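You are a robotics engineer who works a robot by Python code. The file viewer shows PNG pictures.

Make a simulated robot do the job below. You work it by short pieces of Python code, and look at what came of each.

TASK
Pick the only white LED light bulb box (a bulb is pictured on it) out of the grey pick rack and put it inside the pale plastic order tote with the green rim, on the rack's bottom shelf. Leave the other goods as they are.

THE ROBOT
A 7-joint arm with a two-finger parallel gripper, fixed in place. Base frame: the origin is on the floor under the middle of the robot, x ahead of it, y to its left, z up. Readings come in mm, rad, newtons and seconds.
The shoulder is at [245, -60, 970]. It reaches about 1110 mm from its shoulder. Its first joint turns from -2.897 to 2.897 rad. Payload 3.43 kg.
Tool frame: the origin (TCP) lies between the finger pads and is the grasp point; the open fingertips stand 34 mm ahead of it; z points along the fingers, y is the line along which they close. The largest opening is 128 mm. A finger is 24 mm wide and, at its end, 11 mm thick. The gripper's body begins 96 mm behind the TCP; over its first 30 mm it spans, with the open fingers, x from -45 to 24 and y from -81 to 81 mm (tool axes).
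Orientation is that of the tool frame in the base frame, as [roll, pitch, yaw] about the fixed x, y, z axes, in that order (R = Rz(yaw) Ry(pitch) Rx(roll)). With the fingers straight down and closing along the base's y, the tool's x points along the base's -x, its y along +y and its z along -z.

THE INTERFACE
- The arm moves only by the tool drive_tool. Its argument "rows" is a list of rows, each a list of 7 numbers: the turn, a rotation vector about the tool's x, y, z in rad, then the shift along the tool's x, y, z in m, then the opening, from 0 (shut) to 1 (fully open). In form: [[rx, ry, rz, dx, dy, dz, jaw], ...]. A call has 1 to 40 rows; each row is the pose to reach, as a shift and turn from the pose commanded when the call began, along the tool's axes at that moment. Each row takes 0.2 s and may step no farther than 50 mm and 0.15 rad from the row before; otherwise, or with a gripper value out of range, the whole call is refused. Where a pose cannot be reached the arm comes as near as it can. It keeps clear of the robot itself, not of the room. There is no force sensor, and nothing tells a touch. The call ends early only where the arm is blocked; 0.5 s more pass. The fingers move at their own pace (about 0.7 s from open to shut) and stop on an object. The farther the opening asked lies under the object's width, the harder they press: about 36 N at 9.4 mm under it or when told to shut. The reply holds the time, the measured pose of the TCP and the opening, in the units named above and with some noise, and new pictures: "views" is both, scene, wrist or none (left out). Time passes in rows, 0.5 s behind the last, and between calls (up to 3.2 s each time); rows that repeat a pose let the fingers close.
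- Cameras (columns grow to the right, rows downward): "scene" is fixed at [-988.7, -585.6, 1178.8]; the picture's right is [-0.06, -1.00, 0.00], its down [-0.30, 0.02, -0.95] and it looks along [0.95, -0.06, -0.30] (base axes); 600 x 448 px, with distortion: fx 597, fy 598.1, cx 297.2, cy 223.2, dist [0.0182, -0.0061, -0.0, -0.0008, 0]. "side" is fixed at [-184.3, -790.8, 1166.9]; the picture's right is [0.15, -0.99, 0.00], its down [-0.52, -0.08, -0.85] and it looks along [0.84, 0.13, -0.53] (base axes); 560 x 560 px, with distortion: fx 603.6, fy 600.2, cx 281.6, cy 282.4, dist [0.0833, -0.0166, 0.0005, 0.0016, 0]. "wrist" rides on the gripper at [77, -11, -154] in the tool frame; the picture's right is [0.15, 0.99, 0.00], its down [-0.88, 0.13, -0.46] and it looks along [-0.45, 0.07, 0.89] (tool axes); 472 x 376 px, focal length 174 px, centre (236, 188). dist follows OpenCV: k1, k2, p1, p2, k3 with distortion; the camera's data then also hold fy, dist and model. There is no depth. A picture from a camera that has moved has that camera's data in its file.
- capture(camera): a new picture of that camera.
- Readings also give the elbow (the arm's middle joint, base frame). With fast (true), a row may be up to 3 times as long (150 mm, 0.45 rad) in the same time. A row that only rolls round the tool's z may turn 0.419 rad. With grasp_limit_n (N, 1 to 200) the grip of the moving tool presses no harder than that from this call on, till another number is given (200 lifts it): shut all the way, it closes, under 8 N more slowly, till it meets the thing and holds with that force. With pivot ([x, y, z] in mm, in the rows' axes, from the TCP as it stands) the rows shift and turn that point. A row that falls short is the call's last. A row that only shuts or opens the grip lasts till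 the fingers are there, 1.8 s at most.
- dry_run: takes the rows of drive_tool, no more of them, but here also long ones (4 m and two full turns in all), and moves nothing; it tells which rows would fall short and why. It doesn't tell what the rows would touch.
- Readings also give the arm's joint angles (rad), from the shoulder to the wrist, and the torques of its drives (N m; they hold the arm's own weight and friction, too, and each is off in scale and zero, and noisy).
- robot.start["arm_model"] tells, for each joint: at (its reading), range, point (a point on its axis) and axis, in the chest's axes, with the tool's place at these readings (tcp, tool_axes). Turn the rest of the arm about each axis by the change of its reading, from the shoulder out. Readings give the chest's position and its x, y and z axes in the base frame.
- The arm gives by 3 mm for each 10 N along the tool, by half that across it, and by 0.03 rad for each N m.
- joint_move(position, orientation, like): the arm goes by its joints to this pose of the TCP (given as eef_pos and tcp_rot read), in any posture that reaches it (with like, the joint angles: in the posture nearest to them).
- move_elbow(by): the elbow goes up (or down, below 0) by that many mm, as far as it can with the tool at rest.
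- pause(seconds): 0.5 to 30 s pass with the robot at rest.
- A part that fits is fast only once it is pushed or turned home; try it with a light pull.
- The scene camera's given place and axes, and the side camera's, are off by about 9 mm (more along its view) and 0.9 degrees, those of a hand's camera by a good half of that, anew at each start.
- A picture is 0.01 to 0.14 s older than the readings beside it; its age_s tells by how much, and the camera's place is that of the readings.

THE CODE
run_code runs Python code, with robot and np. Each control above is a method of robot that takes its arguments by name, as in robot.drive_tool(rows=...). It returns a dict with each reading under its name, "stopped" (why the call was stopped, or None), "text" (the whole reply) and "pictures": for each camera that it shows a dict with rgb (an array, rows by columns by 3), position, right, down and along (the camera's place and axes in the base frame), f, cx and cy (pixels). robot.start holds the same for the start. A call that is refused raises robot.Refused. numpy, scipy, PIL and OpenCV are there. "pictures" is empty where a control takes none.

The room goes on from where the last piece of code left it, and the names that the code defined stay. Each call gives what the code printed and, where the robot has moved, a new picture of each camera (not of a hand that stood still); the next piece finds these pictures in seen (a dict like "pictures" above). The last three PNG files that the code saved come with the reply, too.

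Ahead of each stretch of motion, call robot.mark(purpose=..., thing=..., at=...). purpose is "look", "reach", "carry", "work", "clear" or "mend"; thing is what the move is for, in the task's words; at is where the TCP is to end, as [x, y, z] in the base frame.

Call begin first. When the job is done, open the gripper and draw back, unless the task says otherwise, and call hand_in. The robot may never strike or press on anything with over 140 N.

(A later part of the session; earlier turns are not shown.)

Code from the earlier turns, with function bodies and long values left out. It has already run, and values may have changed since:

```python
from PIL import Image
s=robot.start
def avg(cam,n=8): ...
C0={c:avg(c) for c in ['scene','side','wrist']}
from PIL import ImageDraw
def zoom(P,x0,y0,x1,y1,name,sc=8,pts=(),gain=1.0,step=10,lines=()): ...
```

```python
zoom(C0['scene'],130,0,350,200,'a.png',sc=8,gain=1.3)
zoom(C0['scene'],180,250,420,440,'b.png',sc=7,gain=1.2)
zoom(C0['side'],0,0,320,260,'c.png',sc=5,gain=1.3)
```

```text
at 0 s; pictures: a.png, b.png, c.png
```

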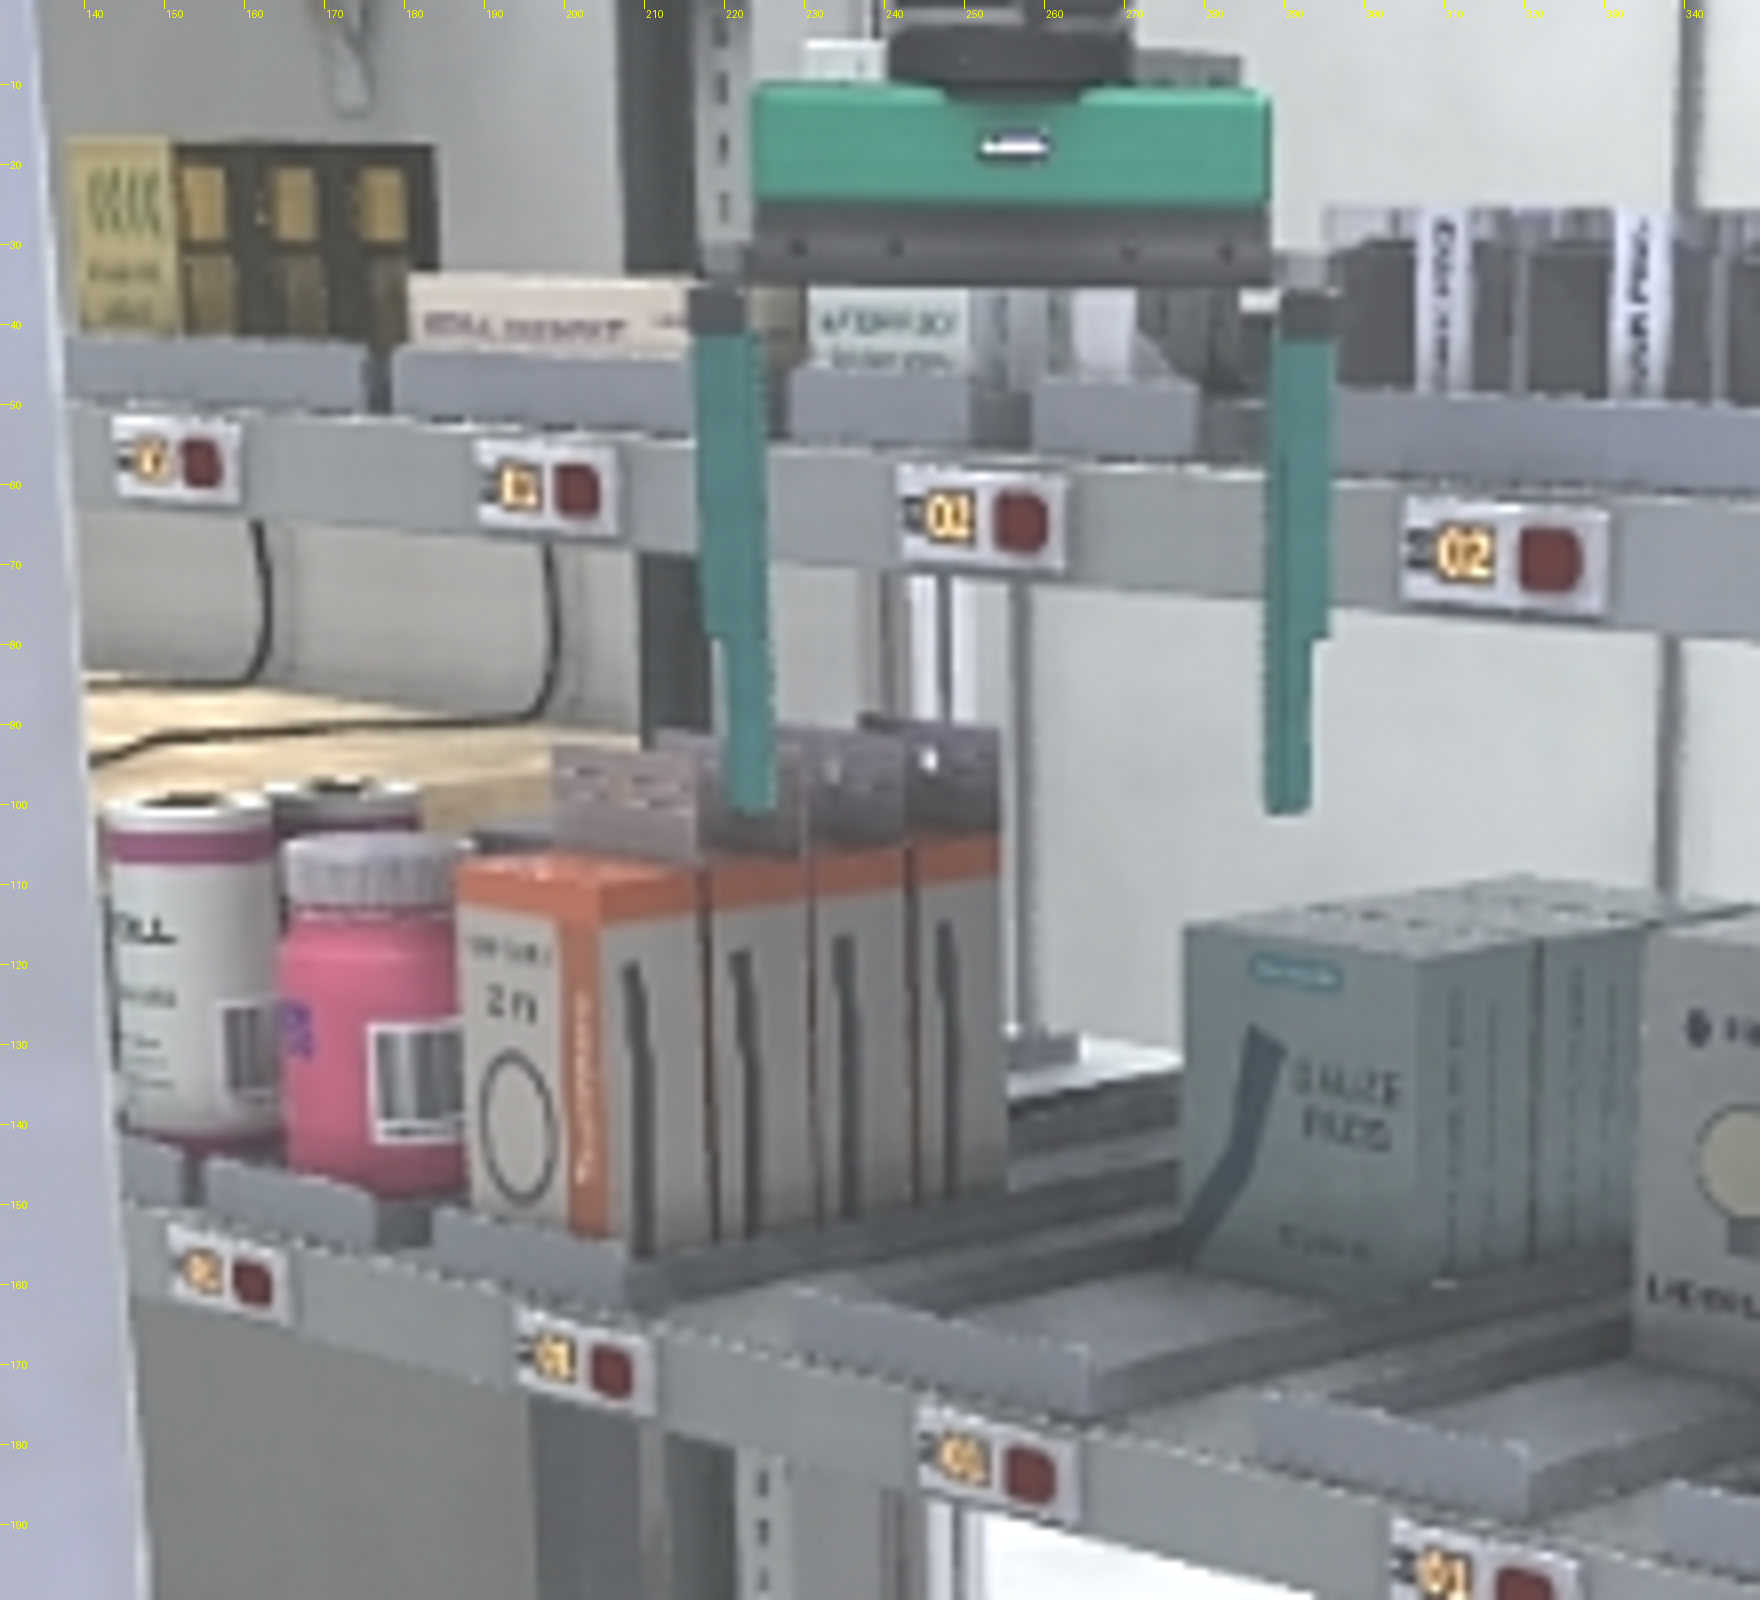

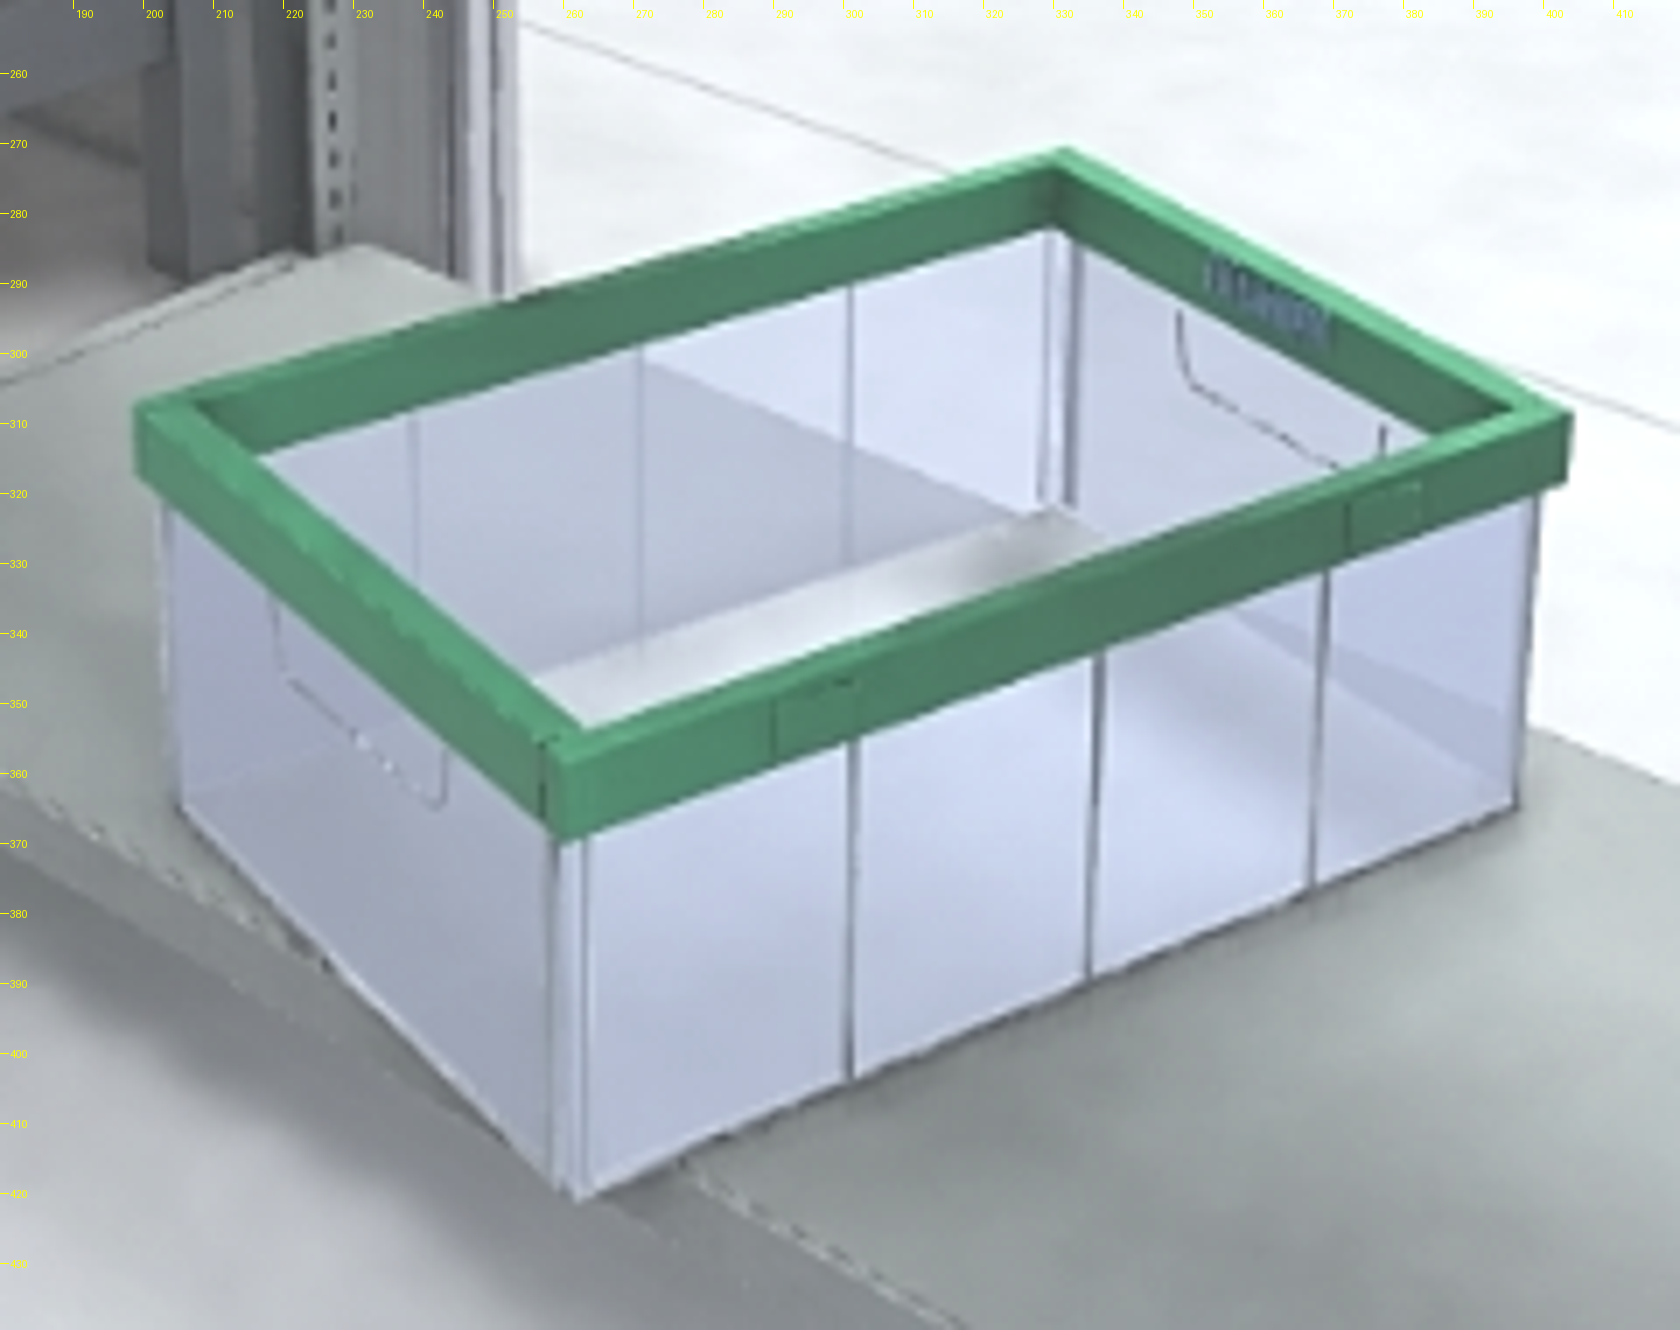

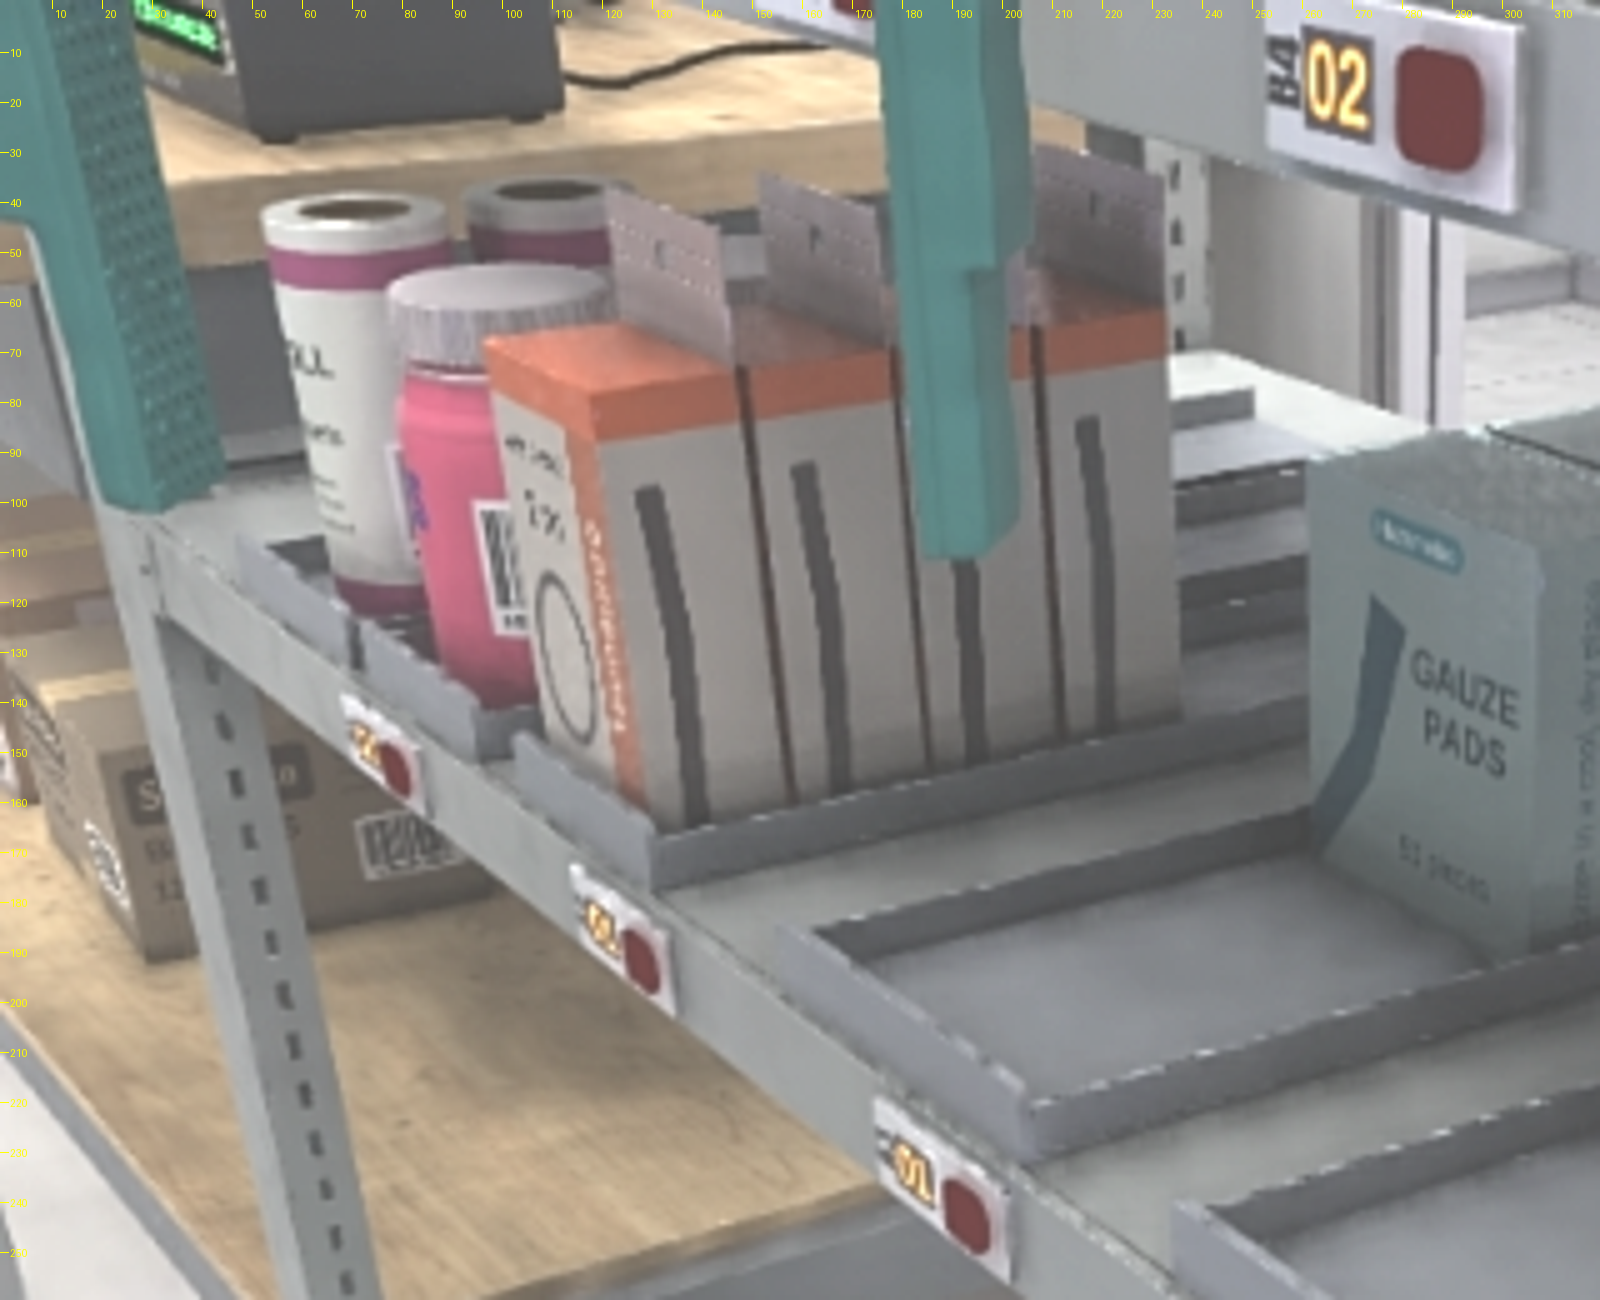

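```python
zoom(C0['side'],60,280,480,560,'a.png',sc=4,gain=1.2)
zoom(C0['scene'],350,0,600,290,'b.png',sc=6,gain=1.2)
zoom(C0['wrist'],150,110,340,260,'c.png',sc=9,gain=1.2)
```

```text
at 0 s; pictures: a.png, b.png, c.png
```

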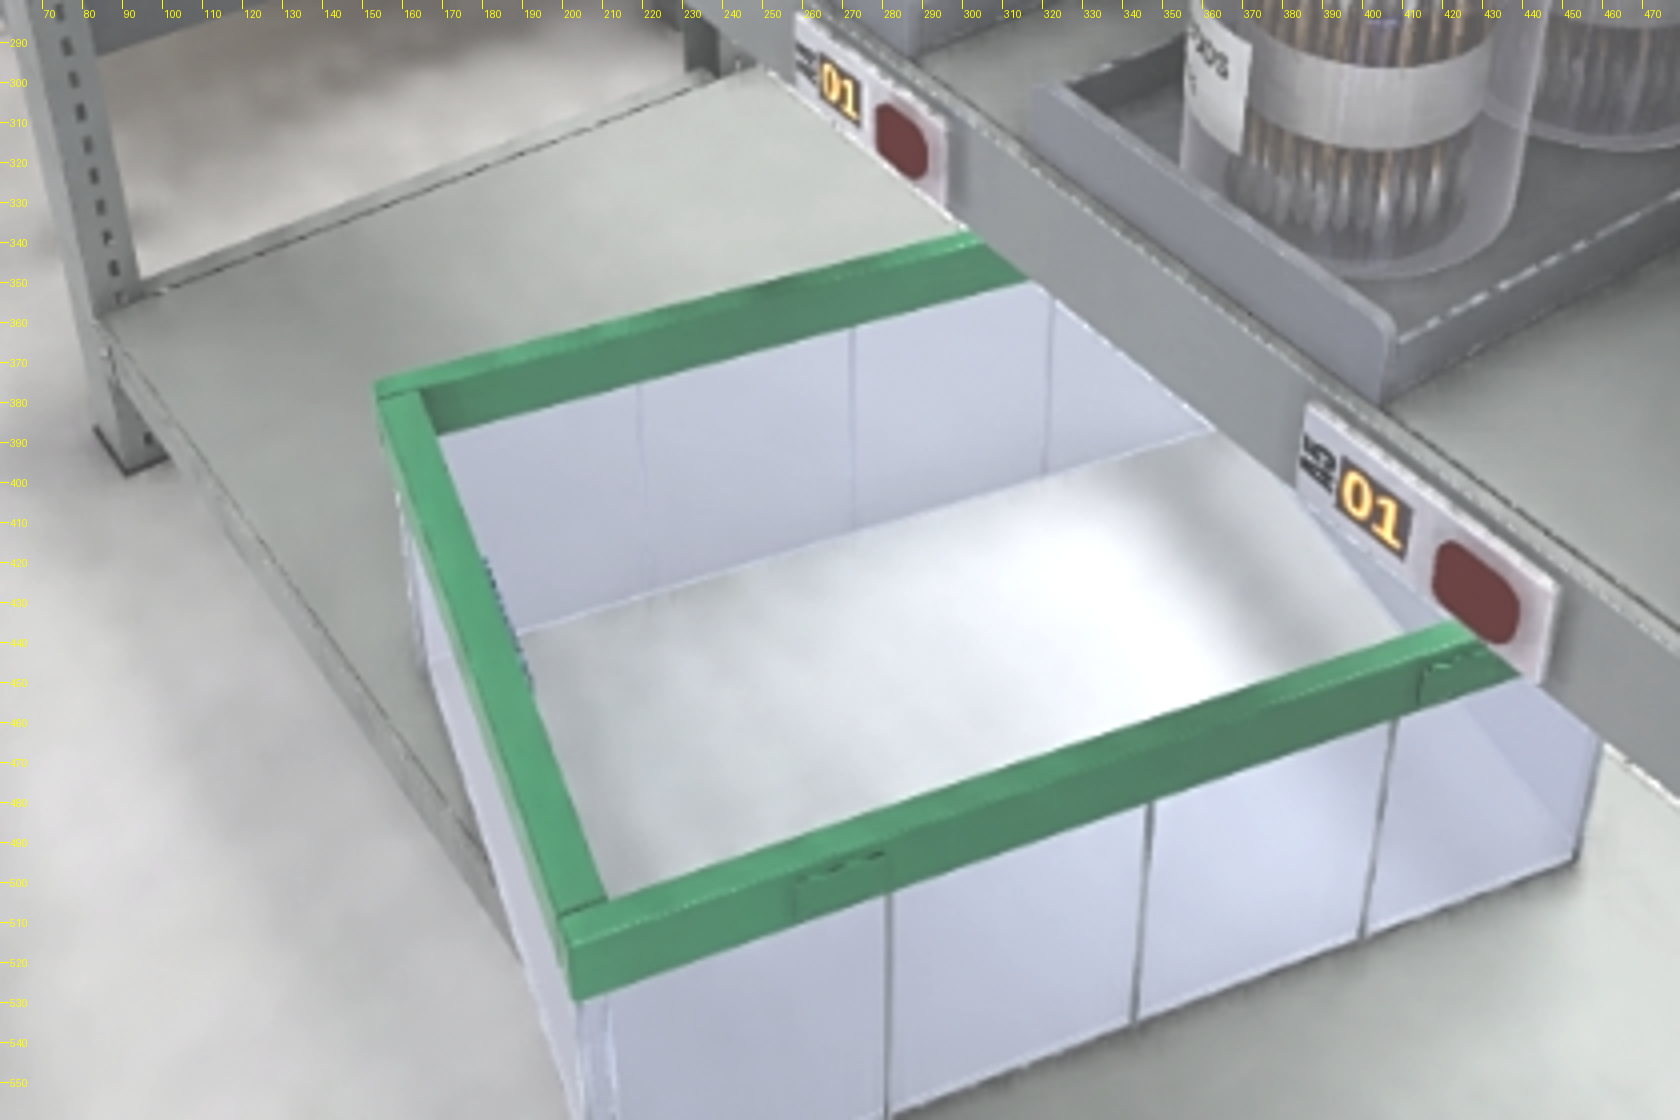

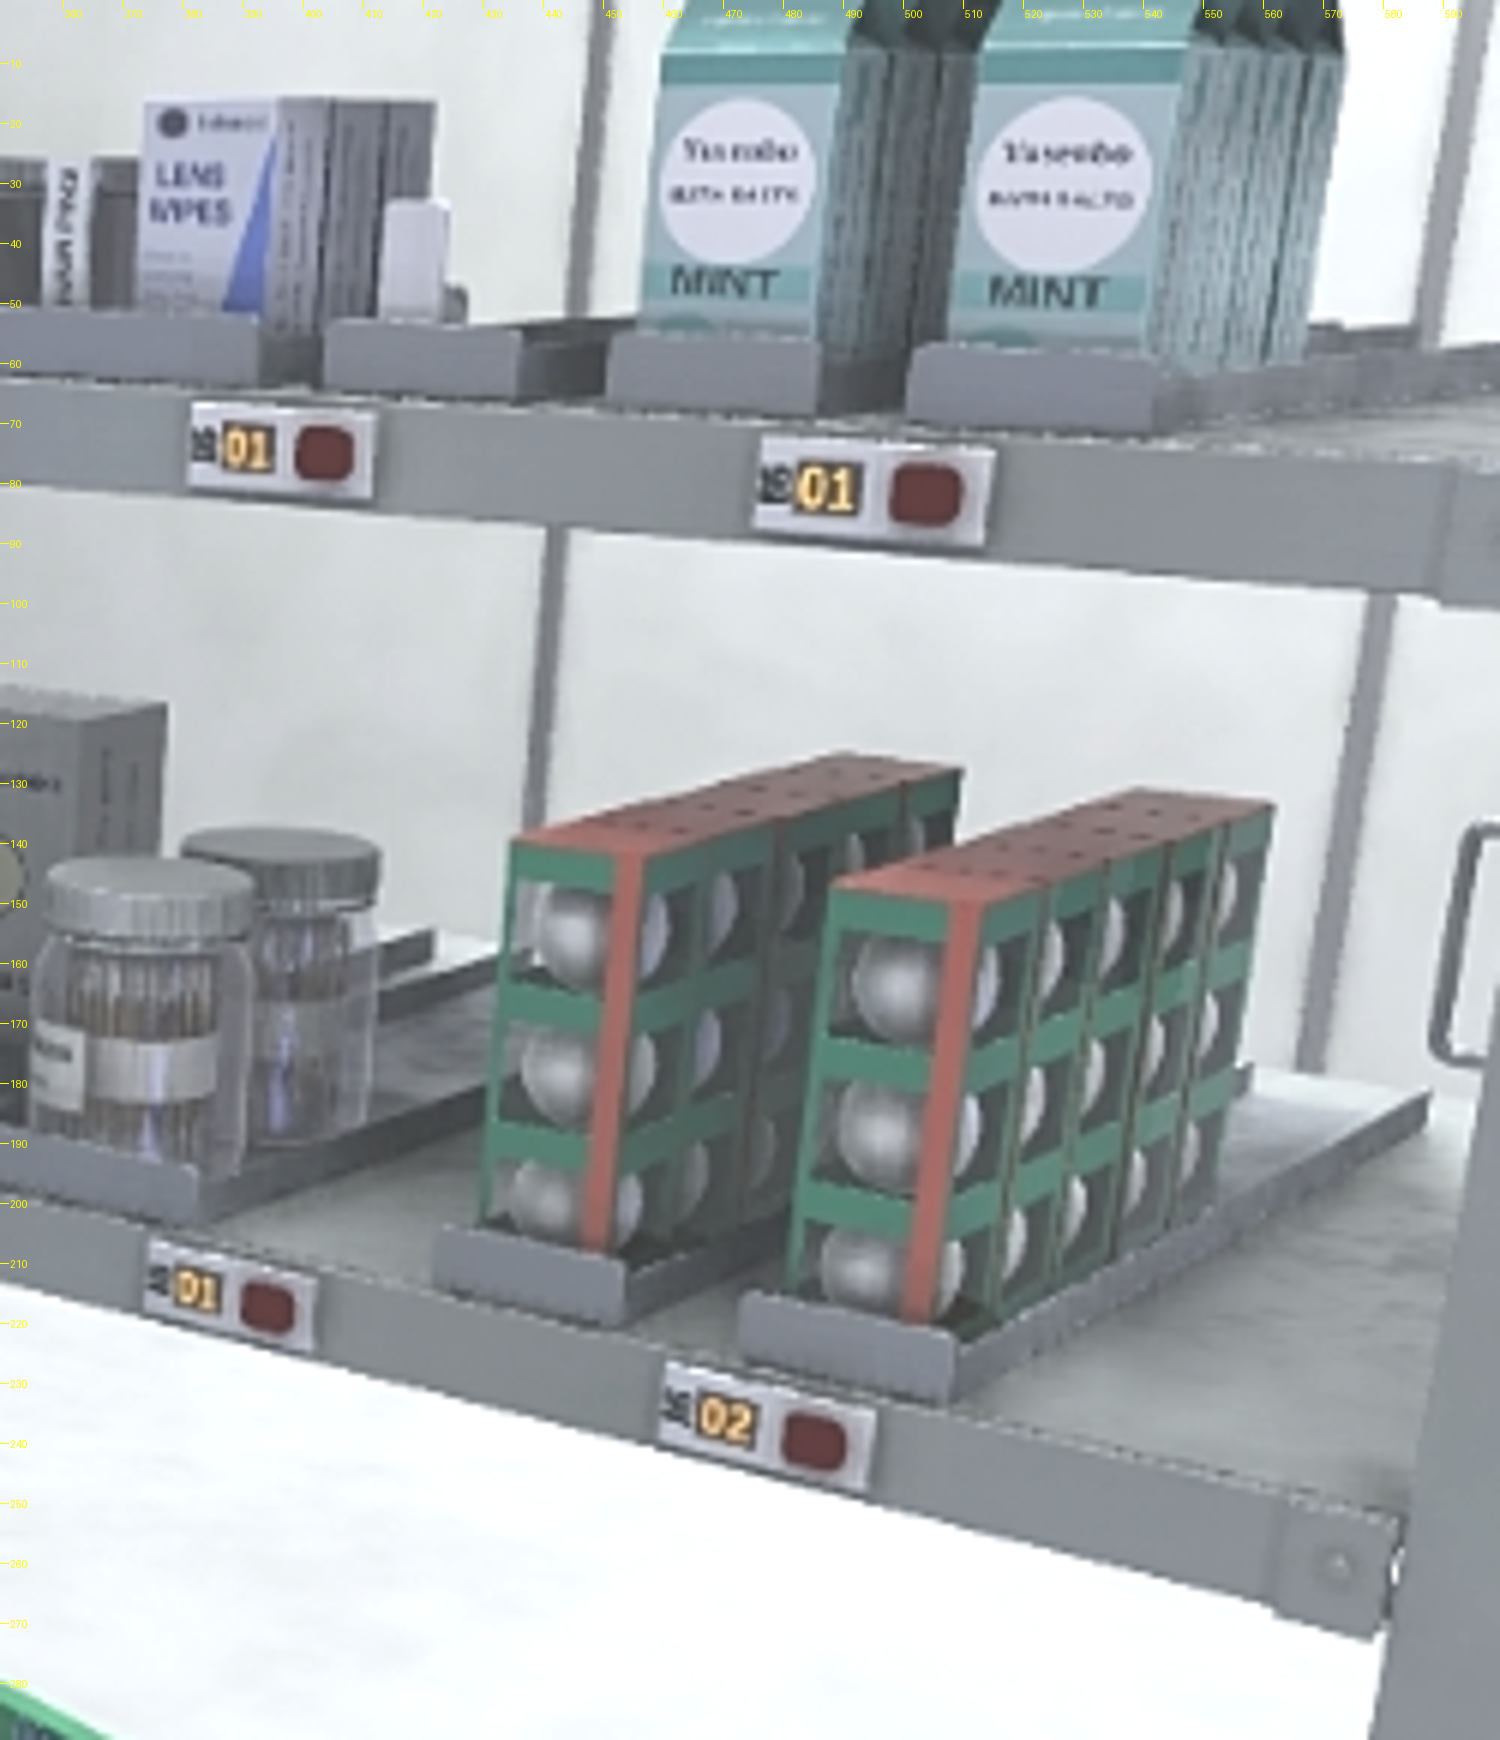

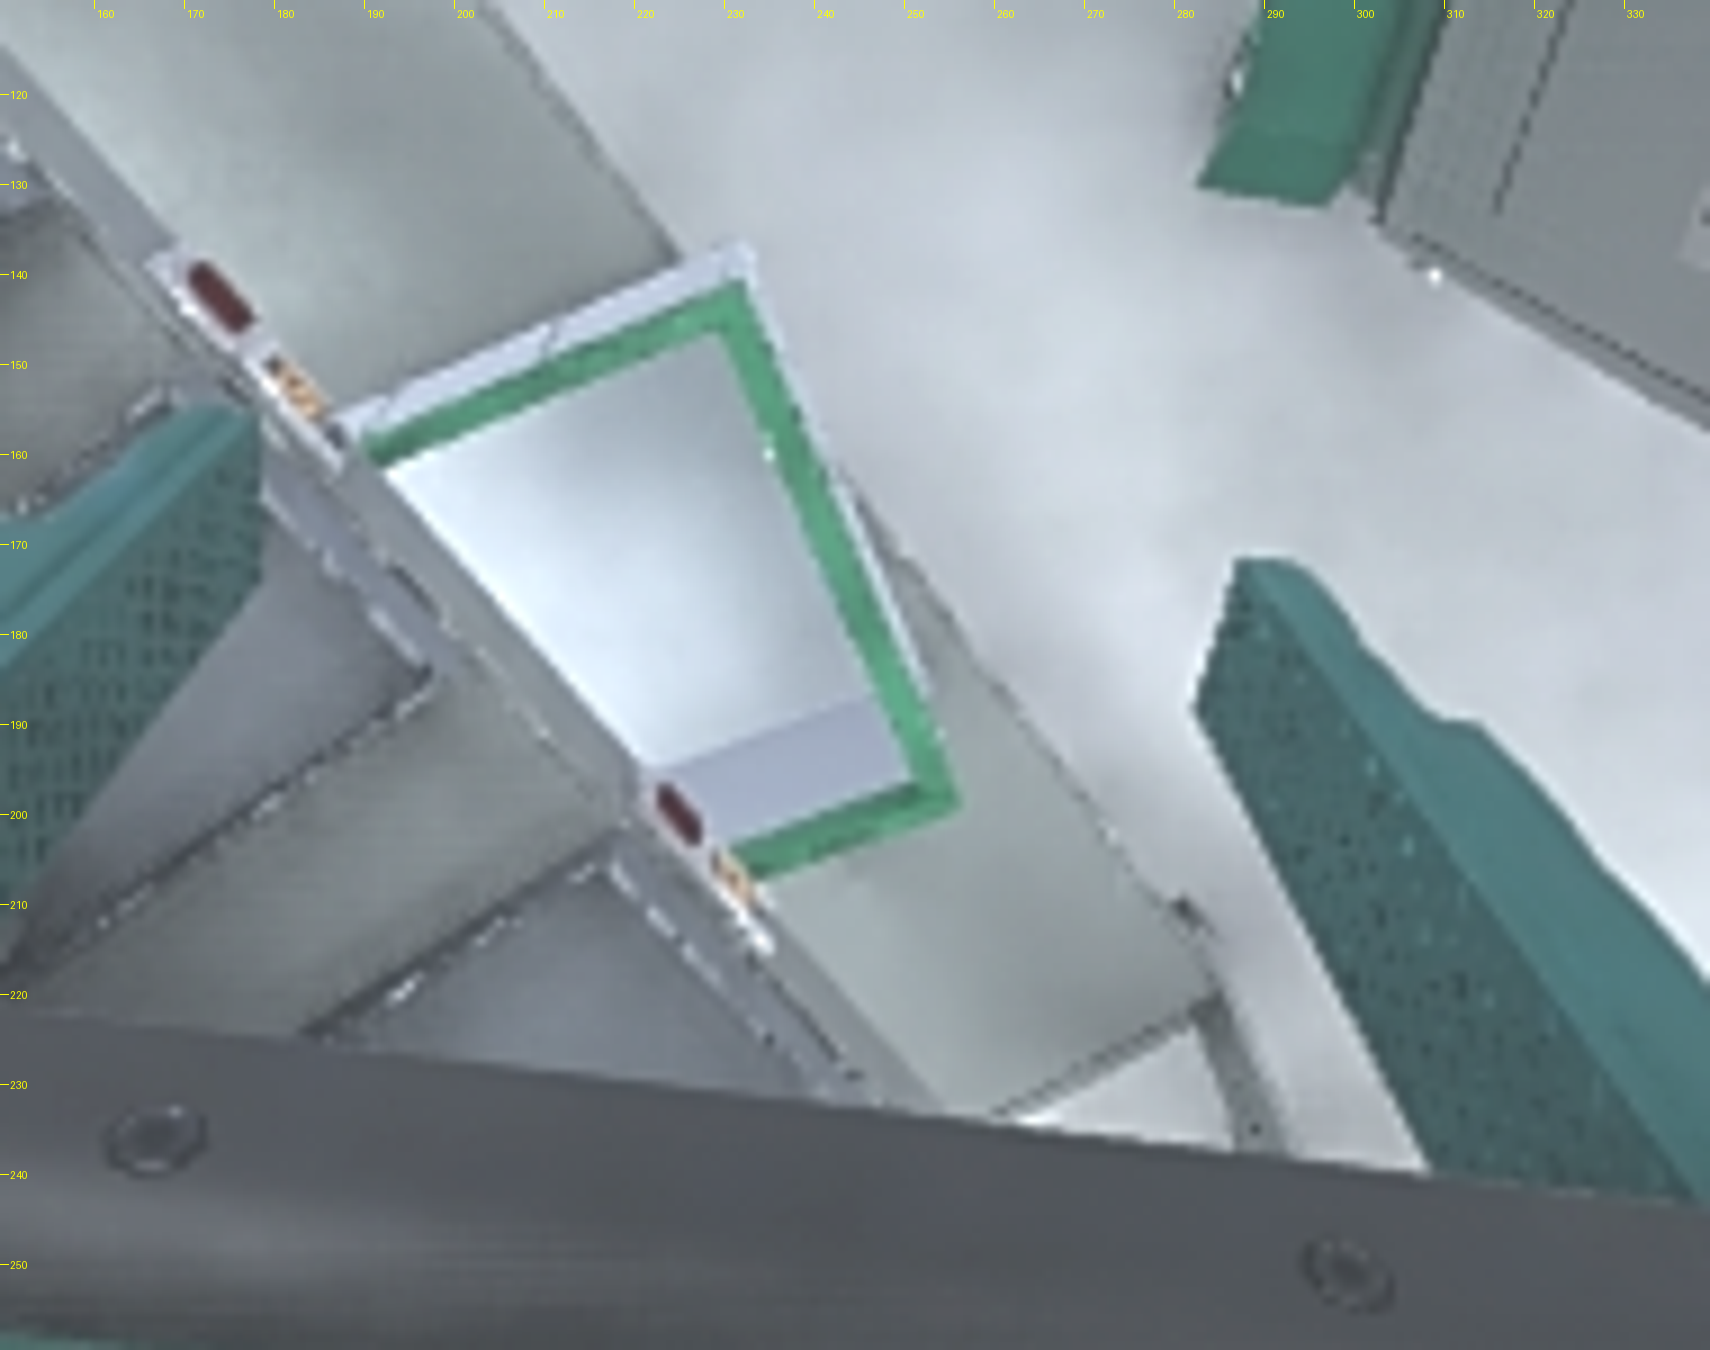

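```python
from scipy.spatial.transform import Rotation as Rot
from scipy.optimize import least_squares
def camR(P):
    M=np.array([P['right'],P['down'],P['along']],float).T
    U,_,V=np.linalg.svd(M); return U@V
def proj(P,X,d=None):
    X=np.atleast_2d(X).astype(float); R=camR(P); t=np.array(P['position'],float)
    if d is not None:
        t=t+R@d[3:]; R=R@Rot.from_rotvec(d[:3]).as_matrix()
    c=(X-t)@R; x=c[:,0]/c[:,2]; y=c[:,1]/c[:,2]
    if 'dist' in P:
        k1,k2,p1,p2,k3=P['dist']; r2=x*x+y*y; f=1+k1*r2+k2*r2**2+k3*r2**3
        x,y=x*f+2*p1*x*y+p2*(r2+2*x*x), y*f+p1*(r2+2*y*y)+2*p2*x*y
    return np.c_[P['f']*x+P['cx'],P.get('fy',P['f'])*y+P['cy']]-0.5
def Z(x0,y0,sc): return lambda X,Y:(x0+X/sc-.5,y0+Y/sc-.5)
s1=Z(260,90,9); s2=Z(130,0,8); s3=Z(180,250,7); s4=Z(350,0,6); s0=Z(0,0,3)
d1=Z(220,60,5); d2=Z(0,0,5); d3=Z(60,280,4); d0=Z(0,0,3)
w1=Z(0,0,5); w2=Z(150,110,9)
obs={
'FLt':dict(scene=s1(680,240),side=d1(686,265)),
'FRt':dict(scene=s1(932,272),side=d1(953,355)),
'BRt':dict(scene=s1(1062,245),side=d1(1156,302)),
'BLt':dict(scene=s1(812,218),side=d1(878,220)),
'FLb':dict(scene=s1(668,720),side=d1(651,797)),
'logo':dict(scene=s1(740,346),side=d1(742,404)),
'bulb':dict(scene=s1(793,497),side=d1(789,590)),
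'A1':dict(scene=s2(252,1282),side=d2(397,771)),
'A2':dict(scene=s2(611,1370),side=d2(643,960)),
'A3':dict(scene=s2(1030,1474),side=d2(967,1215),wrist=w2(680,814)),
'A4':dict(scene=s1(545,988),side=d1(327,1275),wrist=w2(220,297)),
'A5':dict(scene=s1(1211,1152),side=d3(1476,592),wrist=w1(511,307)),
'B4':dict(scene=s2(1550,559),side=d2(1439,108)),
'B5':dict(scene=s4(323,453),side=d0(1490,203),wrist=w1(378,1052)),
'jar1':dict(scene=s1(1035,503),side=d1(946,838),wrist=w1(392,645)),
'jar2':dict(scene=s1(1231,455),side=d1(1278,716),wrist=w1(250,802)),
'gFLt':dict(scene=s1(163,232),side=d1(207,166)),
'gFRt':dict(scene=s1(425,268),side=d1(440,245)),
'gBRt':dict(scene=s1(808,210),side=d1(945,143)),
'lip4R':dict(scene=s1(550,818),side=d1(345,1090)),
'lip4L':dict(scene=s1(245,760),side=d1(80,903)),
'lip4Rb':dict(scene=s1(548,900),side=d1(338,1172)),
'lip5R':dict(scene=s1(1105,940),side=d1(938,1505),wrist=w1(520,413)),
'lip5L':dict(scene=s1(705,857),side=d1(500,1208),wrist=w1(748,665)),
'tFL':dict(scene=s3(134,405),side=d3(374,383),wrist=w2(962,805)),
'tFR':dict(scene=s3(563,760),side=d3(570,945),wrist=w2(742,279)),
'tFLi':dict(scene=s3(194,402),side=d3(418,390),wrist=w2(922,790)),
'tFRi':dict(scene=s3(585,727),side=d3(607,897),wrist=w2(722,333)),
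'tBRb':dict(scene=s3(1517,808),side=d3(1578,862)),
'tr2':dict(scene=s3(1090,978),side=d3(1135,1022)),
'tr3':dict(scene=s3(1312,888),side=d3(1363,938)),
'tr1t':dict(scene=s3(855,740),side=d3(889,893)),
'tr2t':dict(scene=s3(1100,655),side=d3(1150,802)),
'tr3t':dict(scene=s3(1325,571),side=d3(1395,720)),
'tBLi':dict(scene=s3(1055,505),side=d3(1213,430)),
'oFLt':dict(scene=s2(458,868),side=d2(486,342)),
'oFRt':dict(scene=s2(600,882),side=d2(590,395)),
'roll':dict(scene=s2(187,800),side=d2(353,209)),
}
def Rrpy(r): return Rot.from_euler('xyz',r).as_matrix()
p0=np.array(s['eef_pos']); R0=Rrpy(s['tcp_rot'])
def T0(v): return p0+R0@np.array(v,float)
known=[ (T0([10,69.5,34]),dict(scene=s2(751,816))), (T0([10,-69.5,34]),dict(scene=s2(1287,814))),
 (T0([10,64,34]),dict(side=d2(160,514),wrist=w2(1237,560))), (T0([10,-64,34]),dict(side=d2(925,557),wrist=w2(258,412))),
 (T0([-10,64,34]),dict(side=d2(226,484),wrist=w2(1193,710))), (T0([-10,-64,34]),dict(wrist=w2(262,580)))]
for X,o in known:
    for c,u in o.items(): print(c,np.round(u,1),np.round(proj(C0[c],X)[0],1))
def tri(o,cams,D=None,x0=(400,-700,900)):
    f=lambda X:np.concatenate([proj(cams[c],X,None if D is None else D[c])[0]-u for c,u in o.items()])
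    r=least_squares(f,x0); return r.x,r.fun
names=list(obs); cn=['scene','side','wrist']
X0=np.array([tri(obs[n],C0)[0] for n in names])
def res(v):
    D={c:v[6*i:6*i+6] for i,c in enumerate(cn)}; X=v[18:].reshape(-1,3); r=[]
    for c in cn:
        k=0.55 if c=='wrist' else 1
        r+=list(D[c][:3]/(0.0157*k/1.4))+list(D[c][3:]/(np.array([5,5,9])*k))
    for n,x in zip(names,X):
        for c,u in obs[n].items(): r+=list((proj(C0[c],x,D[c])[0]-u)/0.6)
    for x,o in known:
        for c,u in o.items(): r+=list((proj(C0[c],x,D[c])[0]-u)/1.0)
    I={n:x for n,x in zip(names,X)}
    for n in ['A1','A2','A3','A4']: r.append((I[n][2]-I['A5'][2])/0.7)
    r.append((I['B4'][2]-I['B5'][2])/0.7); r.append((I['tFL'][2]-I['tFR'][2])/1)
    return np.array(r)
sol=least_squares(res,np.r_[np.zeros(18),X0.ravel()],loss='soft_l1',x_scale='jac')
D={c:sol.x[6*i:6*i+6] for i,c in enumerate(cn)}; PT=dict(zip(names,sol.x[18:].reshape(-1,3)))
np.set_printoptions(precision=3,suppress=True,linewidth=160)
print(D, sol.cost)
for n,x0 in zip(names,X0): print(n,np.round(x0),np.round(PT[n],1),[np.round(proj(C0[c],PT[n],D[c])[0]-u,1) for c,u in obs[n].items()])
for X,o in known:
    for c,u in o.items(): print(c,np.round(proj(C0[c],X,D[c])[0]-u,1))
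```

```text
scene [223.4 101.5] [220.4 108.6]
scene [290.4 101.2] [286.3 108.1]
side [ 31.5 102.3] [35.3 99.2]
wrist [286.9 171.7] [291.1 174.5]
side [184.5 110.9] [185.4 107.5]
wrist [178.2 155.3] [179.9 159.2]
side [44.7 96.3] [46.8 92.9]
wrist [282.1 188.4] [286.3 189.5]
wrist [178.6 173.9] [179.9 175.5]
{'scene': array([-0.005, -0.004, -0.01 , -2.773,  0.193, 37.078]), 'side': array([ 0.007, -0.002, -0.003,  0.575, -2.534, 10.65 ]), 'wrist': array([-0.008, -0.   , -0.003,  3.736,  1.677, -8.586])} 284.3071940644804
FLt [ 445. -771.  984.] [ 536.8 -765.7  961.5] [array([-0., -0.]), array([0., 0.])]
FRt [ 378. -823.  988.] [ 475.7 -825.4  961.9] [array([-0.3, -0.2]), array([0.1, 0.1])]
BRt [ 404. -861.  992.] [ 519.5 -869.8  962.2] [array([0.2, 0.1]), array([-0.1, -0.1])]
BLt [ 470. -809.  987.] [ 583.3 -809.3  961. ] [array([0.1, 0.1]), array([-0., -0.])]
FLb [ 467. -771.  852.] [ 534.1 -766.4  826.2] [array([0.2, 0.1]), array([-0.1, -0.1])]
logo [ 433. -785.  959.] [ 520.6 -781.4  934.6] [array([0., 0.]), array([-0., -0.])]
bulb [ 428. -798.  921.] [ 507.3 -796.   894.9] [array([0.2, 0.1]), array([-0.1, -0.1])]
A1 [ 726. -307.  816.] [ 760.5 -292.1  804.5] [array([-0. ,  0.2]), array([ 0. , -0.1])]
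A2 [ 582. -447.  818.] [ 620.2 -433.   804.4] [array([0.1, 0.1]), array([-0.1, -0.1])]
A3 [ 461. -579.  810.] [ 478.5 -573.3  804.4] [array([ 0. , -0.1]), array([ 0.1, -0. ]), array([ 0.2, -0.1])]
A4 [ 329. -716.  805.] [ 337.7 -712.9  804.5] [array([ 0. , -0.5]), array([0.1, 0.2]), array([0.3, 0.1])]
A5 [ 194. -856.  798.] [ 197.8 -851.6  804.5] [array([-0. , -0.7]), array([0. , 0.2]), array([0.1, 0.2])]
B4 [ 274. -723. 1096.] [ 347.  -711.9 1085.1] [array([-1.3,  0.4]), array([0.2, 0.3])]
B5 [ 487. -893.  997.] [ 390.6 -884.9 1045.5] [array([-6.3, 12.2]), array([-0.2, -0. ]), array([-103.8,    0.3])]
jar1 [ 301. -828.  929.] [ 301.9 -824.3  932.6] [array([ 0.2, -0.3]), array([-0. ,  0.1]), array([0.1, 0. ])]
jar2 [ 362. -890.  928.] [ 363.  -884.9  932.6] [array([ 0.4, -0.1]), array([ 0.2, -0.3]), array([ 1.1, -0.4])]
gFLt [ 602. -640.  960.] [ 673.5 -626.2  944.3] [array([0.1, 0.1]), array([-0. , -0.1])]
gFRt [ 526. -710.  963.] [ 607.3 -700.   943.8] [array([-0.1, -0.1]), array([0. , 0.1])]
gBRt [ 590. -827.  974.] [ 731.3 -829.5  943.6] [array([0.1, 0.1]), array([-0., -0.])]
lip4R [ 305. -721.  863.] [ 348.1 -714.7  844. ] [array([0.2, 0.1]), array([-0.1, -0.1])]
lip4L [ 382. -652.  859.] [ 426.5 -641.5  840.6] [array([0.1, 0.1]), array([-0.1, -0.1])]
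lip4Rb [ 307. -720.  843.] [ 348.3 -713.5  823.6] [array([-0.3, -0.2]), array([0.1, 0.1])]
lip5R [ 230. -835.  838.] [ 233.2 -831.4  842.8] [array([-0.3,  0.2]), array([-0.1,  0. ]), array([-0.6,  0.1])]
lip5L [ 306. -753.  841.] [ 312.4 -750.4  842.4] [array([0.6, 0.3]), array([ 0.1, -0.4]), array([ 1.4, -0.3])]
tFL [ 694. -394.  370.] [ 721.5 -385.1  355.5] [array([ 0.1, -0.3]), array([-0., -0.]), array([ 0.1, -0.3])]
tFR [ 394. -577.  366.] [ 415.1 -572.9  355.7] [array([-0.1,  0.1]), array([-0. ,  0.2]), array([-0.1,  0.7])]
tFLi [ 684. -421.  376.] [ 714.5 -411.4  359.7] [array([-0.1, -0.3]), array([0.2, 0.2]), array([0.4, 0.1])]
tFRi [ 421. -585.  363.] [ 440.5 -580.9  354. ] [array([-0.1,  0.2]), array([ 0. , -0.2]), array([-0.2, -0.5])]
tBRb [  649. -1001.   181.] [  688.7 -1002.3   158.5] [array([0.3, 0. ]), array([-0.2, -0. ])]
tr2 [ 526. -794.  182.] [ 558.6 -791.6  161.9] [array([-0., -0.]), array([0., 0.])]
tr3 [ 587. -897.  183.] [ 622.8 -896.6  161.6] [array([0., 0.]), array([-0., -0.])]
tr1t [ 456. -691.  338.] [ 486.7 -686.7  319.2] [array([0.1, 0. ]), array([-0.1, -0. ])]
tr2t [ 518. -793.  338.] [ 552.7 -790.6  317.2] [array([0., 0.]), array([-0., -0.])]
tr3t [ 576. -896.  342.] [ 614.5 -895.1  319.7] [array([0.5, 0.1]), array([-0.2, -0.1])]
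tBLi [ 891. -816.  216.] [ 961.  -812.1  174.2] [array([-2.4, -0.2]), array([0.5, 0.2])]
oFLt [ 660. -395.  969.] [ 692.9 -380.9  962.3] [array([-0.1, -0.5]), array([0.1, 0.2])]
oFRt [ 602. -448.  971.] [ 638.6 -433.9  962.8] [array([0.1, 0.2]), array([-0. , -0.1])]
roll [ 831. -276.  970.] [ 859.5 -262.8  964.8] [array([-0. , -0.1]), array([0. , 0.1])]
scene [-0.6 -0.6]
scene [ 0.4 -0.2]
side [ 0.3 -0.1]
wrist [-1.1  0.6]
side [0.1 0.1]
wrist [0.9 2. ]
side [-0.9 -0.4]
wrist [-0.6 -1.6]
wrist [ 0.5 -0.9]
at 0 s; pictures: none, as the robot has not moved
```

```python
del obs['B5']['wrist']; del obs['tBLi']
obs['B4']['wrist']=w1(383,1058)
names=list(obs)
X0=np.array([tri(obs[n],C0)[0] for n in names])
sol=least_squares(res,np.r_[np.zeros(18),X0.ravel()],loss='soft_l1',x_scale='jac')
D={c:sol.x[6*i:6*i+6] for i,c in enumerate(cn)}; PT=dict(zip(names,sol.x[18:].reshape(-1,3)))
print(D, sol.cost)
for n,x0 in zip(names,X0): print(n,np.round(x0),np.round(PT[n],1),[np.round(proj(C0[c],PT[n],D[c])[0]-u,1) for c,u in obs[n].items()])
for X,o in known:
    for c,u in o.items(): print(c,np.round(proj(C0[c],X,D[c])[0]-u,1))
```

```text
{'scene': array([-0.009, -0.001, -0.008, -6.337, -1.924, 22.321]), 'side': array([ 0.002, -0.002, -0.001,  1.43 , -3.27 ,  5.677]), 'wrist': array([-0.003,  0.002, -0.005,  2.983,  2.759, -6.828])} 17.570526482141325
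FLt [ 445. -771.  984.] [ 536.2 -767.6  960. ] [array([-0.1, -0.1]), array([0., 0.])]
FRt [ 378. -823.  988.] [ 475.  -827.6  960.6] [array([-0.4, -0.3]), array([0.1, 0.1])]
BRt [ 404. -861.  992.] [ 518.2 -872.3  960.8] [array([0.1, 0.1]), array([-0., -0.])]
BLt [ 470. -809.  987.] [ 581.9 -811.5  959.5] [array([0., 0.]), array([-0., -0.])]
FLb [ 467. -771.  852.] [ 534.3 -768.1  823.2] [array([0.1, 0.1]), array([-0., -0.])]
logo [ 433. -785.  959.] [ 520.2 -783.3  932.8] [array([-0., -0.]), array([0., 0.])]
bulb [ 428. -798.  921.] [ 507.1 -798.   892.8] [array([0.1, 0.1]), array([-0., -0.])]
A1 [ 726. -307.  816.] [ 763.  -290.3  800.9] [array([0. , 0.3]), array([-0. , -0.1])]
A2 [ 582. -447.  818.] [ 622.4 -431.7  800.9] [array([0.1, 0.2]), array([-0. , -0.1])]
A3 [ 461. -579.  810.] [ 479.4 -573.   801. ] [array([0., 0.]), array([0. , 0.1]), array([0.1, 0.2])]
A4 [ 329. -716.  805.] [ 338.3 -713.7  800.9] [array([-0.1, -0.4]), array([0.1, 0.2]), array([0.3, 0.1])]
A5 [ 194. -856.  798.] [ 197.5 -853.9  800.9] [array([-0.1, -0.5]), array([0., 0.]), array([ 0. , -0.1])]
B4 [ 333. -714. 1086.] [ 336.7 -714.6 1087. ] [array([-0.1, -0. ]), array([0. , 0.1]), array([-0.,  0.])]
B5 [  85. -837. 1109.] [ 194.7 -854.5 1086.9] [array([ 0. , -0.2]), array([-0.,  0.])]
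jar1 [ 301. -828.  929.] [ 303.7 -826.4  930. ] [array([-0.1, -0. ]), array([-0.2,  0.2]), array([-0.5,  0.3])]
jar2 [ 362. -890.  928.] [ 365.5 -888.   929.7] [array([0.1, 0.2]), array([ 0. , -0.2]), array([ 0.1, -0.1])]
gFLt [ 602. -640.  960.] [ 674.2 -627.4  942.2] [array([0.1, 0.2]), array([-0.1, -0.1])]
gFRt [ 526. -710.  963.] [ 607.3 -701.6  941.9] [array([-0.1, -0.1]), array([0. , 0.1])]
gBRt [ 590. -827.  974.] [ 728.1 -831.9  941.8] [array([0., 0.]), array([-0., -0.])]
lip4R [ 305. -721.  863.] [ 348.1 -715.6  841.5] [array([0.1, 0.1]), array([-0.1, -0. ])]
lip4L [ 382. -652.  859.] [ 426.9 -641.8  838. ] [array([0.1, 0.1]), array([-0.1, -0.1])]
lip4Rb [ 307. -720.  843.] [ 348.2 -714.4  820.8] [array([-0.3, -0.2]), array([0.1, 0.1])]
lip5R [ 230. -835.  838.] [ 233.7 -833.6  839.4] [array([-0.5,  0.5]), array([-0.1, -0. ]), array([-0.8,  0.1])]
lip5L [ 306. -753.  841.] [ 312.9 -751.5  839.5] [array([0.5, 0.4]), array([ 0.1, -0.4]), array([ 1.2, -0.4])]
tFL [ 694. -394.  370.] [ 721.3 -383.3  348.2] [array([ 0.1, -0.3]), array([-0.1,  0.1]), array([ 0. , -0.1])]
tFR [ 394. -577.  366.] [ 413.3 -571.9  348.3] [array([-0.,  0.]), array([-0. ,  0.2]), array([-0. ,  0.8])]
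tFLi [ 684. -421.  376.] [ 713.8 -410.   352.7] [array([-0.1, -0.3]), array([0.1, 0.3]), array([0.3, 0.3])]
tFRi [ 421. -585.  363.] [ 439.  -580.   346.4] [array([-0.1,  0.2]), array([ 0. , -0.2]), array([-0.1, -0.5])]
tBRb [  649. -1001.   181.] [  688.5 -1006.    146.7] [array([0.1, 0. ]), array([-0.1, -0. ])]
tr2 [ 526. -794.  182.] [ 557.2 -792.8  151.3] [array([-0.1, -0. ]), array([0.1, 0. ])]
tr3 [ 587. -897.  183.] [ 621.9 -899.   150.5] [array([-0.1, -0. ]), array([0.1, 0. ])]
tr1t [ 456. -691.  338.] [ 485.5 -686.9  310.7] [array([0.1, 0. ]), array([-0., -0.])]
tr2t [ 518. -793.  338.] [ 551.9 -792.   308.3] [array([-0.1, -0. ]), array([0.1, 0. ])]
tr3t [ 576. -896.  342.] [ 614.4 -897.6  310.2] [array([0.3, 0.1]), array([-0.2, -0.1])]
oFLt [ 660. -395.  969.] [ 695.9 -379.8  960.1] [array([-0.1, -0.3]), array([0. , 0.1])]
oFRt [ 602. -448.  971.] [ 641.1 -433.1  960.8] [array([0.1, 0.4]), array([-0.1, -0.2])]
roll [ 831. -276.  970.] [ 863.1 -261.3  962.2] [array([0. , 0.1]), array([-0. , -0.1])]
scene [ 0.  -0.5]
scene [ 0.3 -0.2]
side [ 1.1 -0. ]
wrist [-0.4  0.6]
side [-0.5 -0.1]
wrist [0.8 1.6]
side [-0.4 -0.3]
wrist [-0.  -1.4]
wrist [ 0.3 -1.1]
at 0 s; pictures: none, as the robot has not moved
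```

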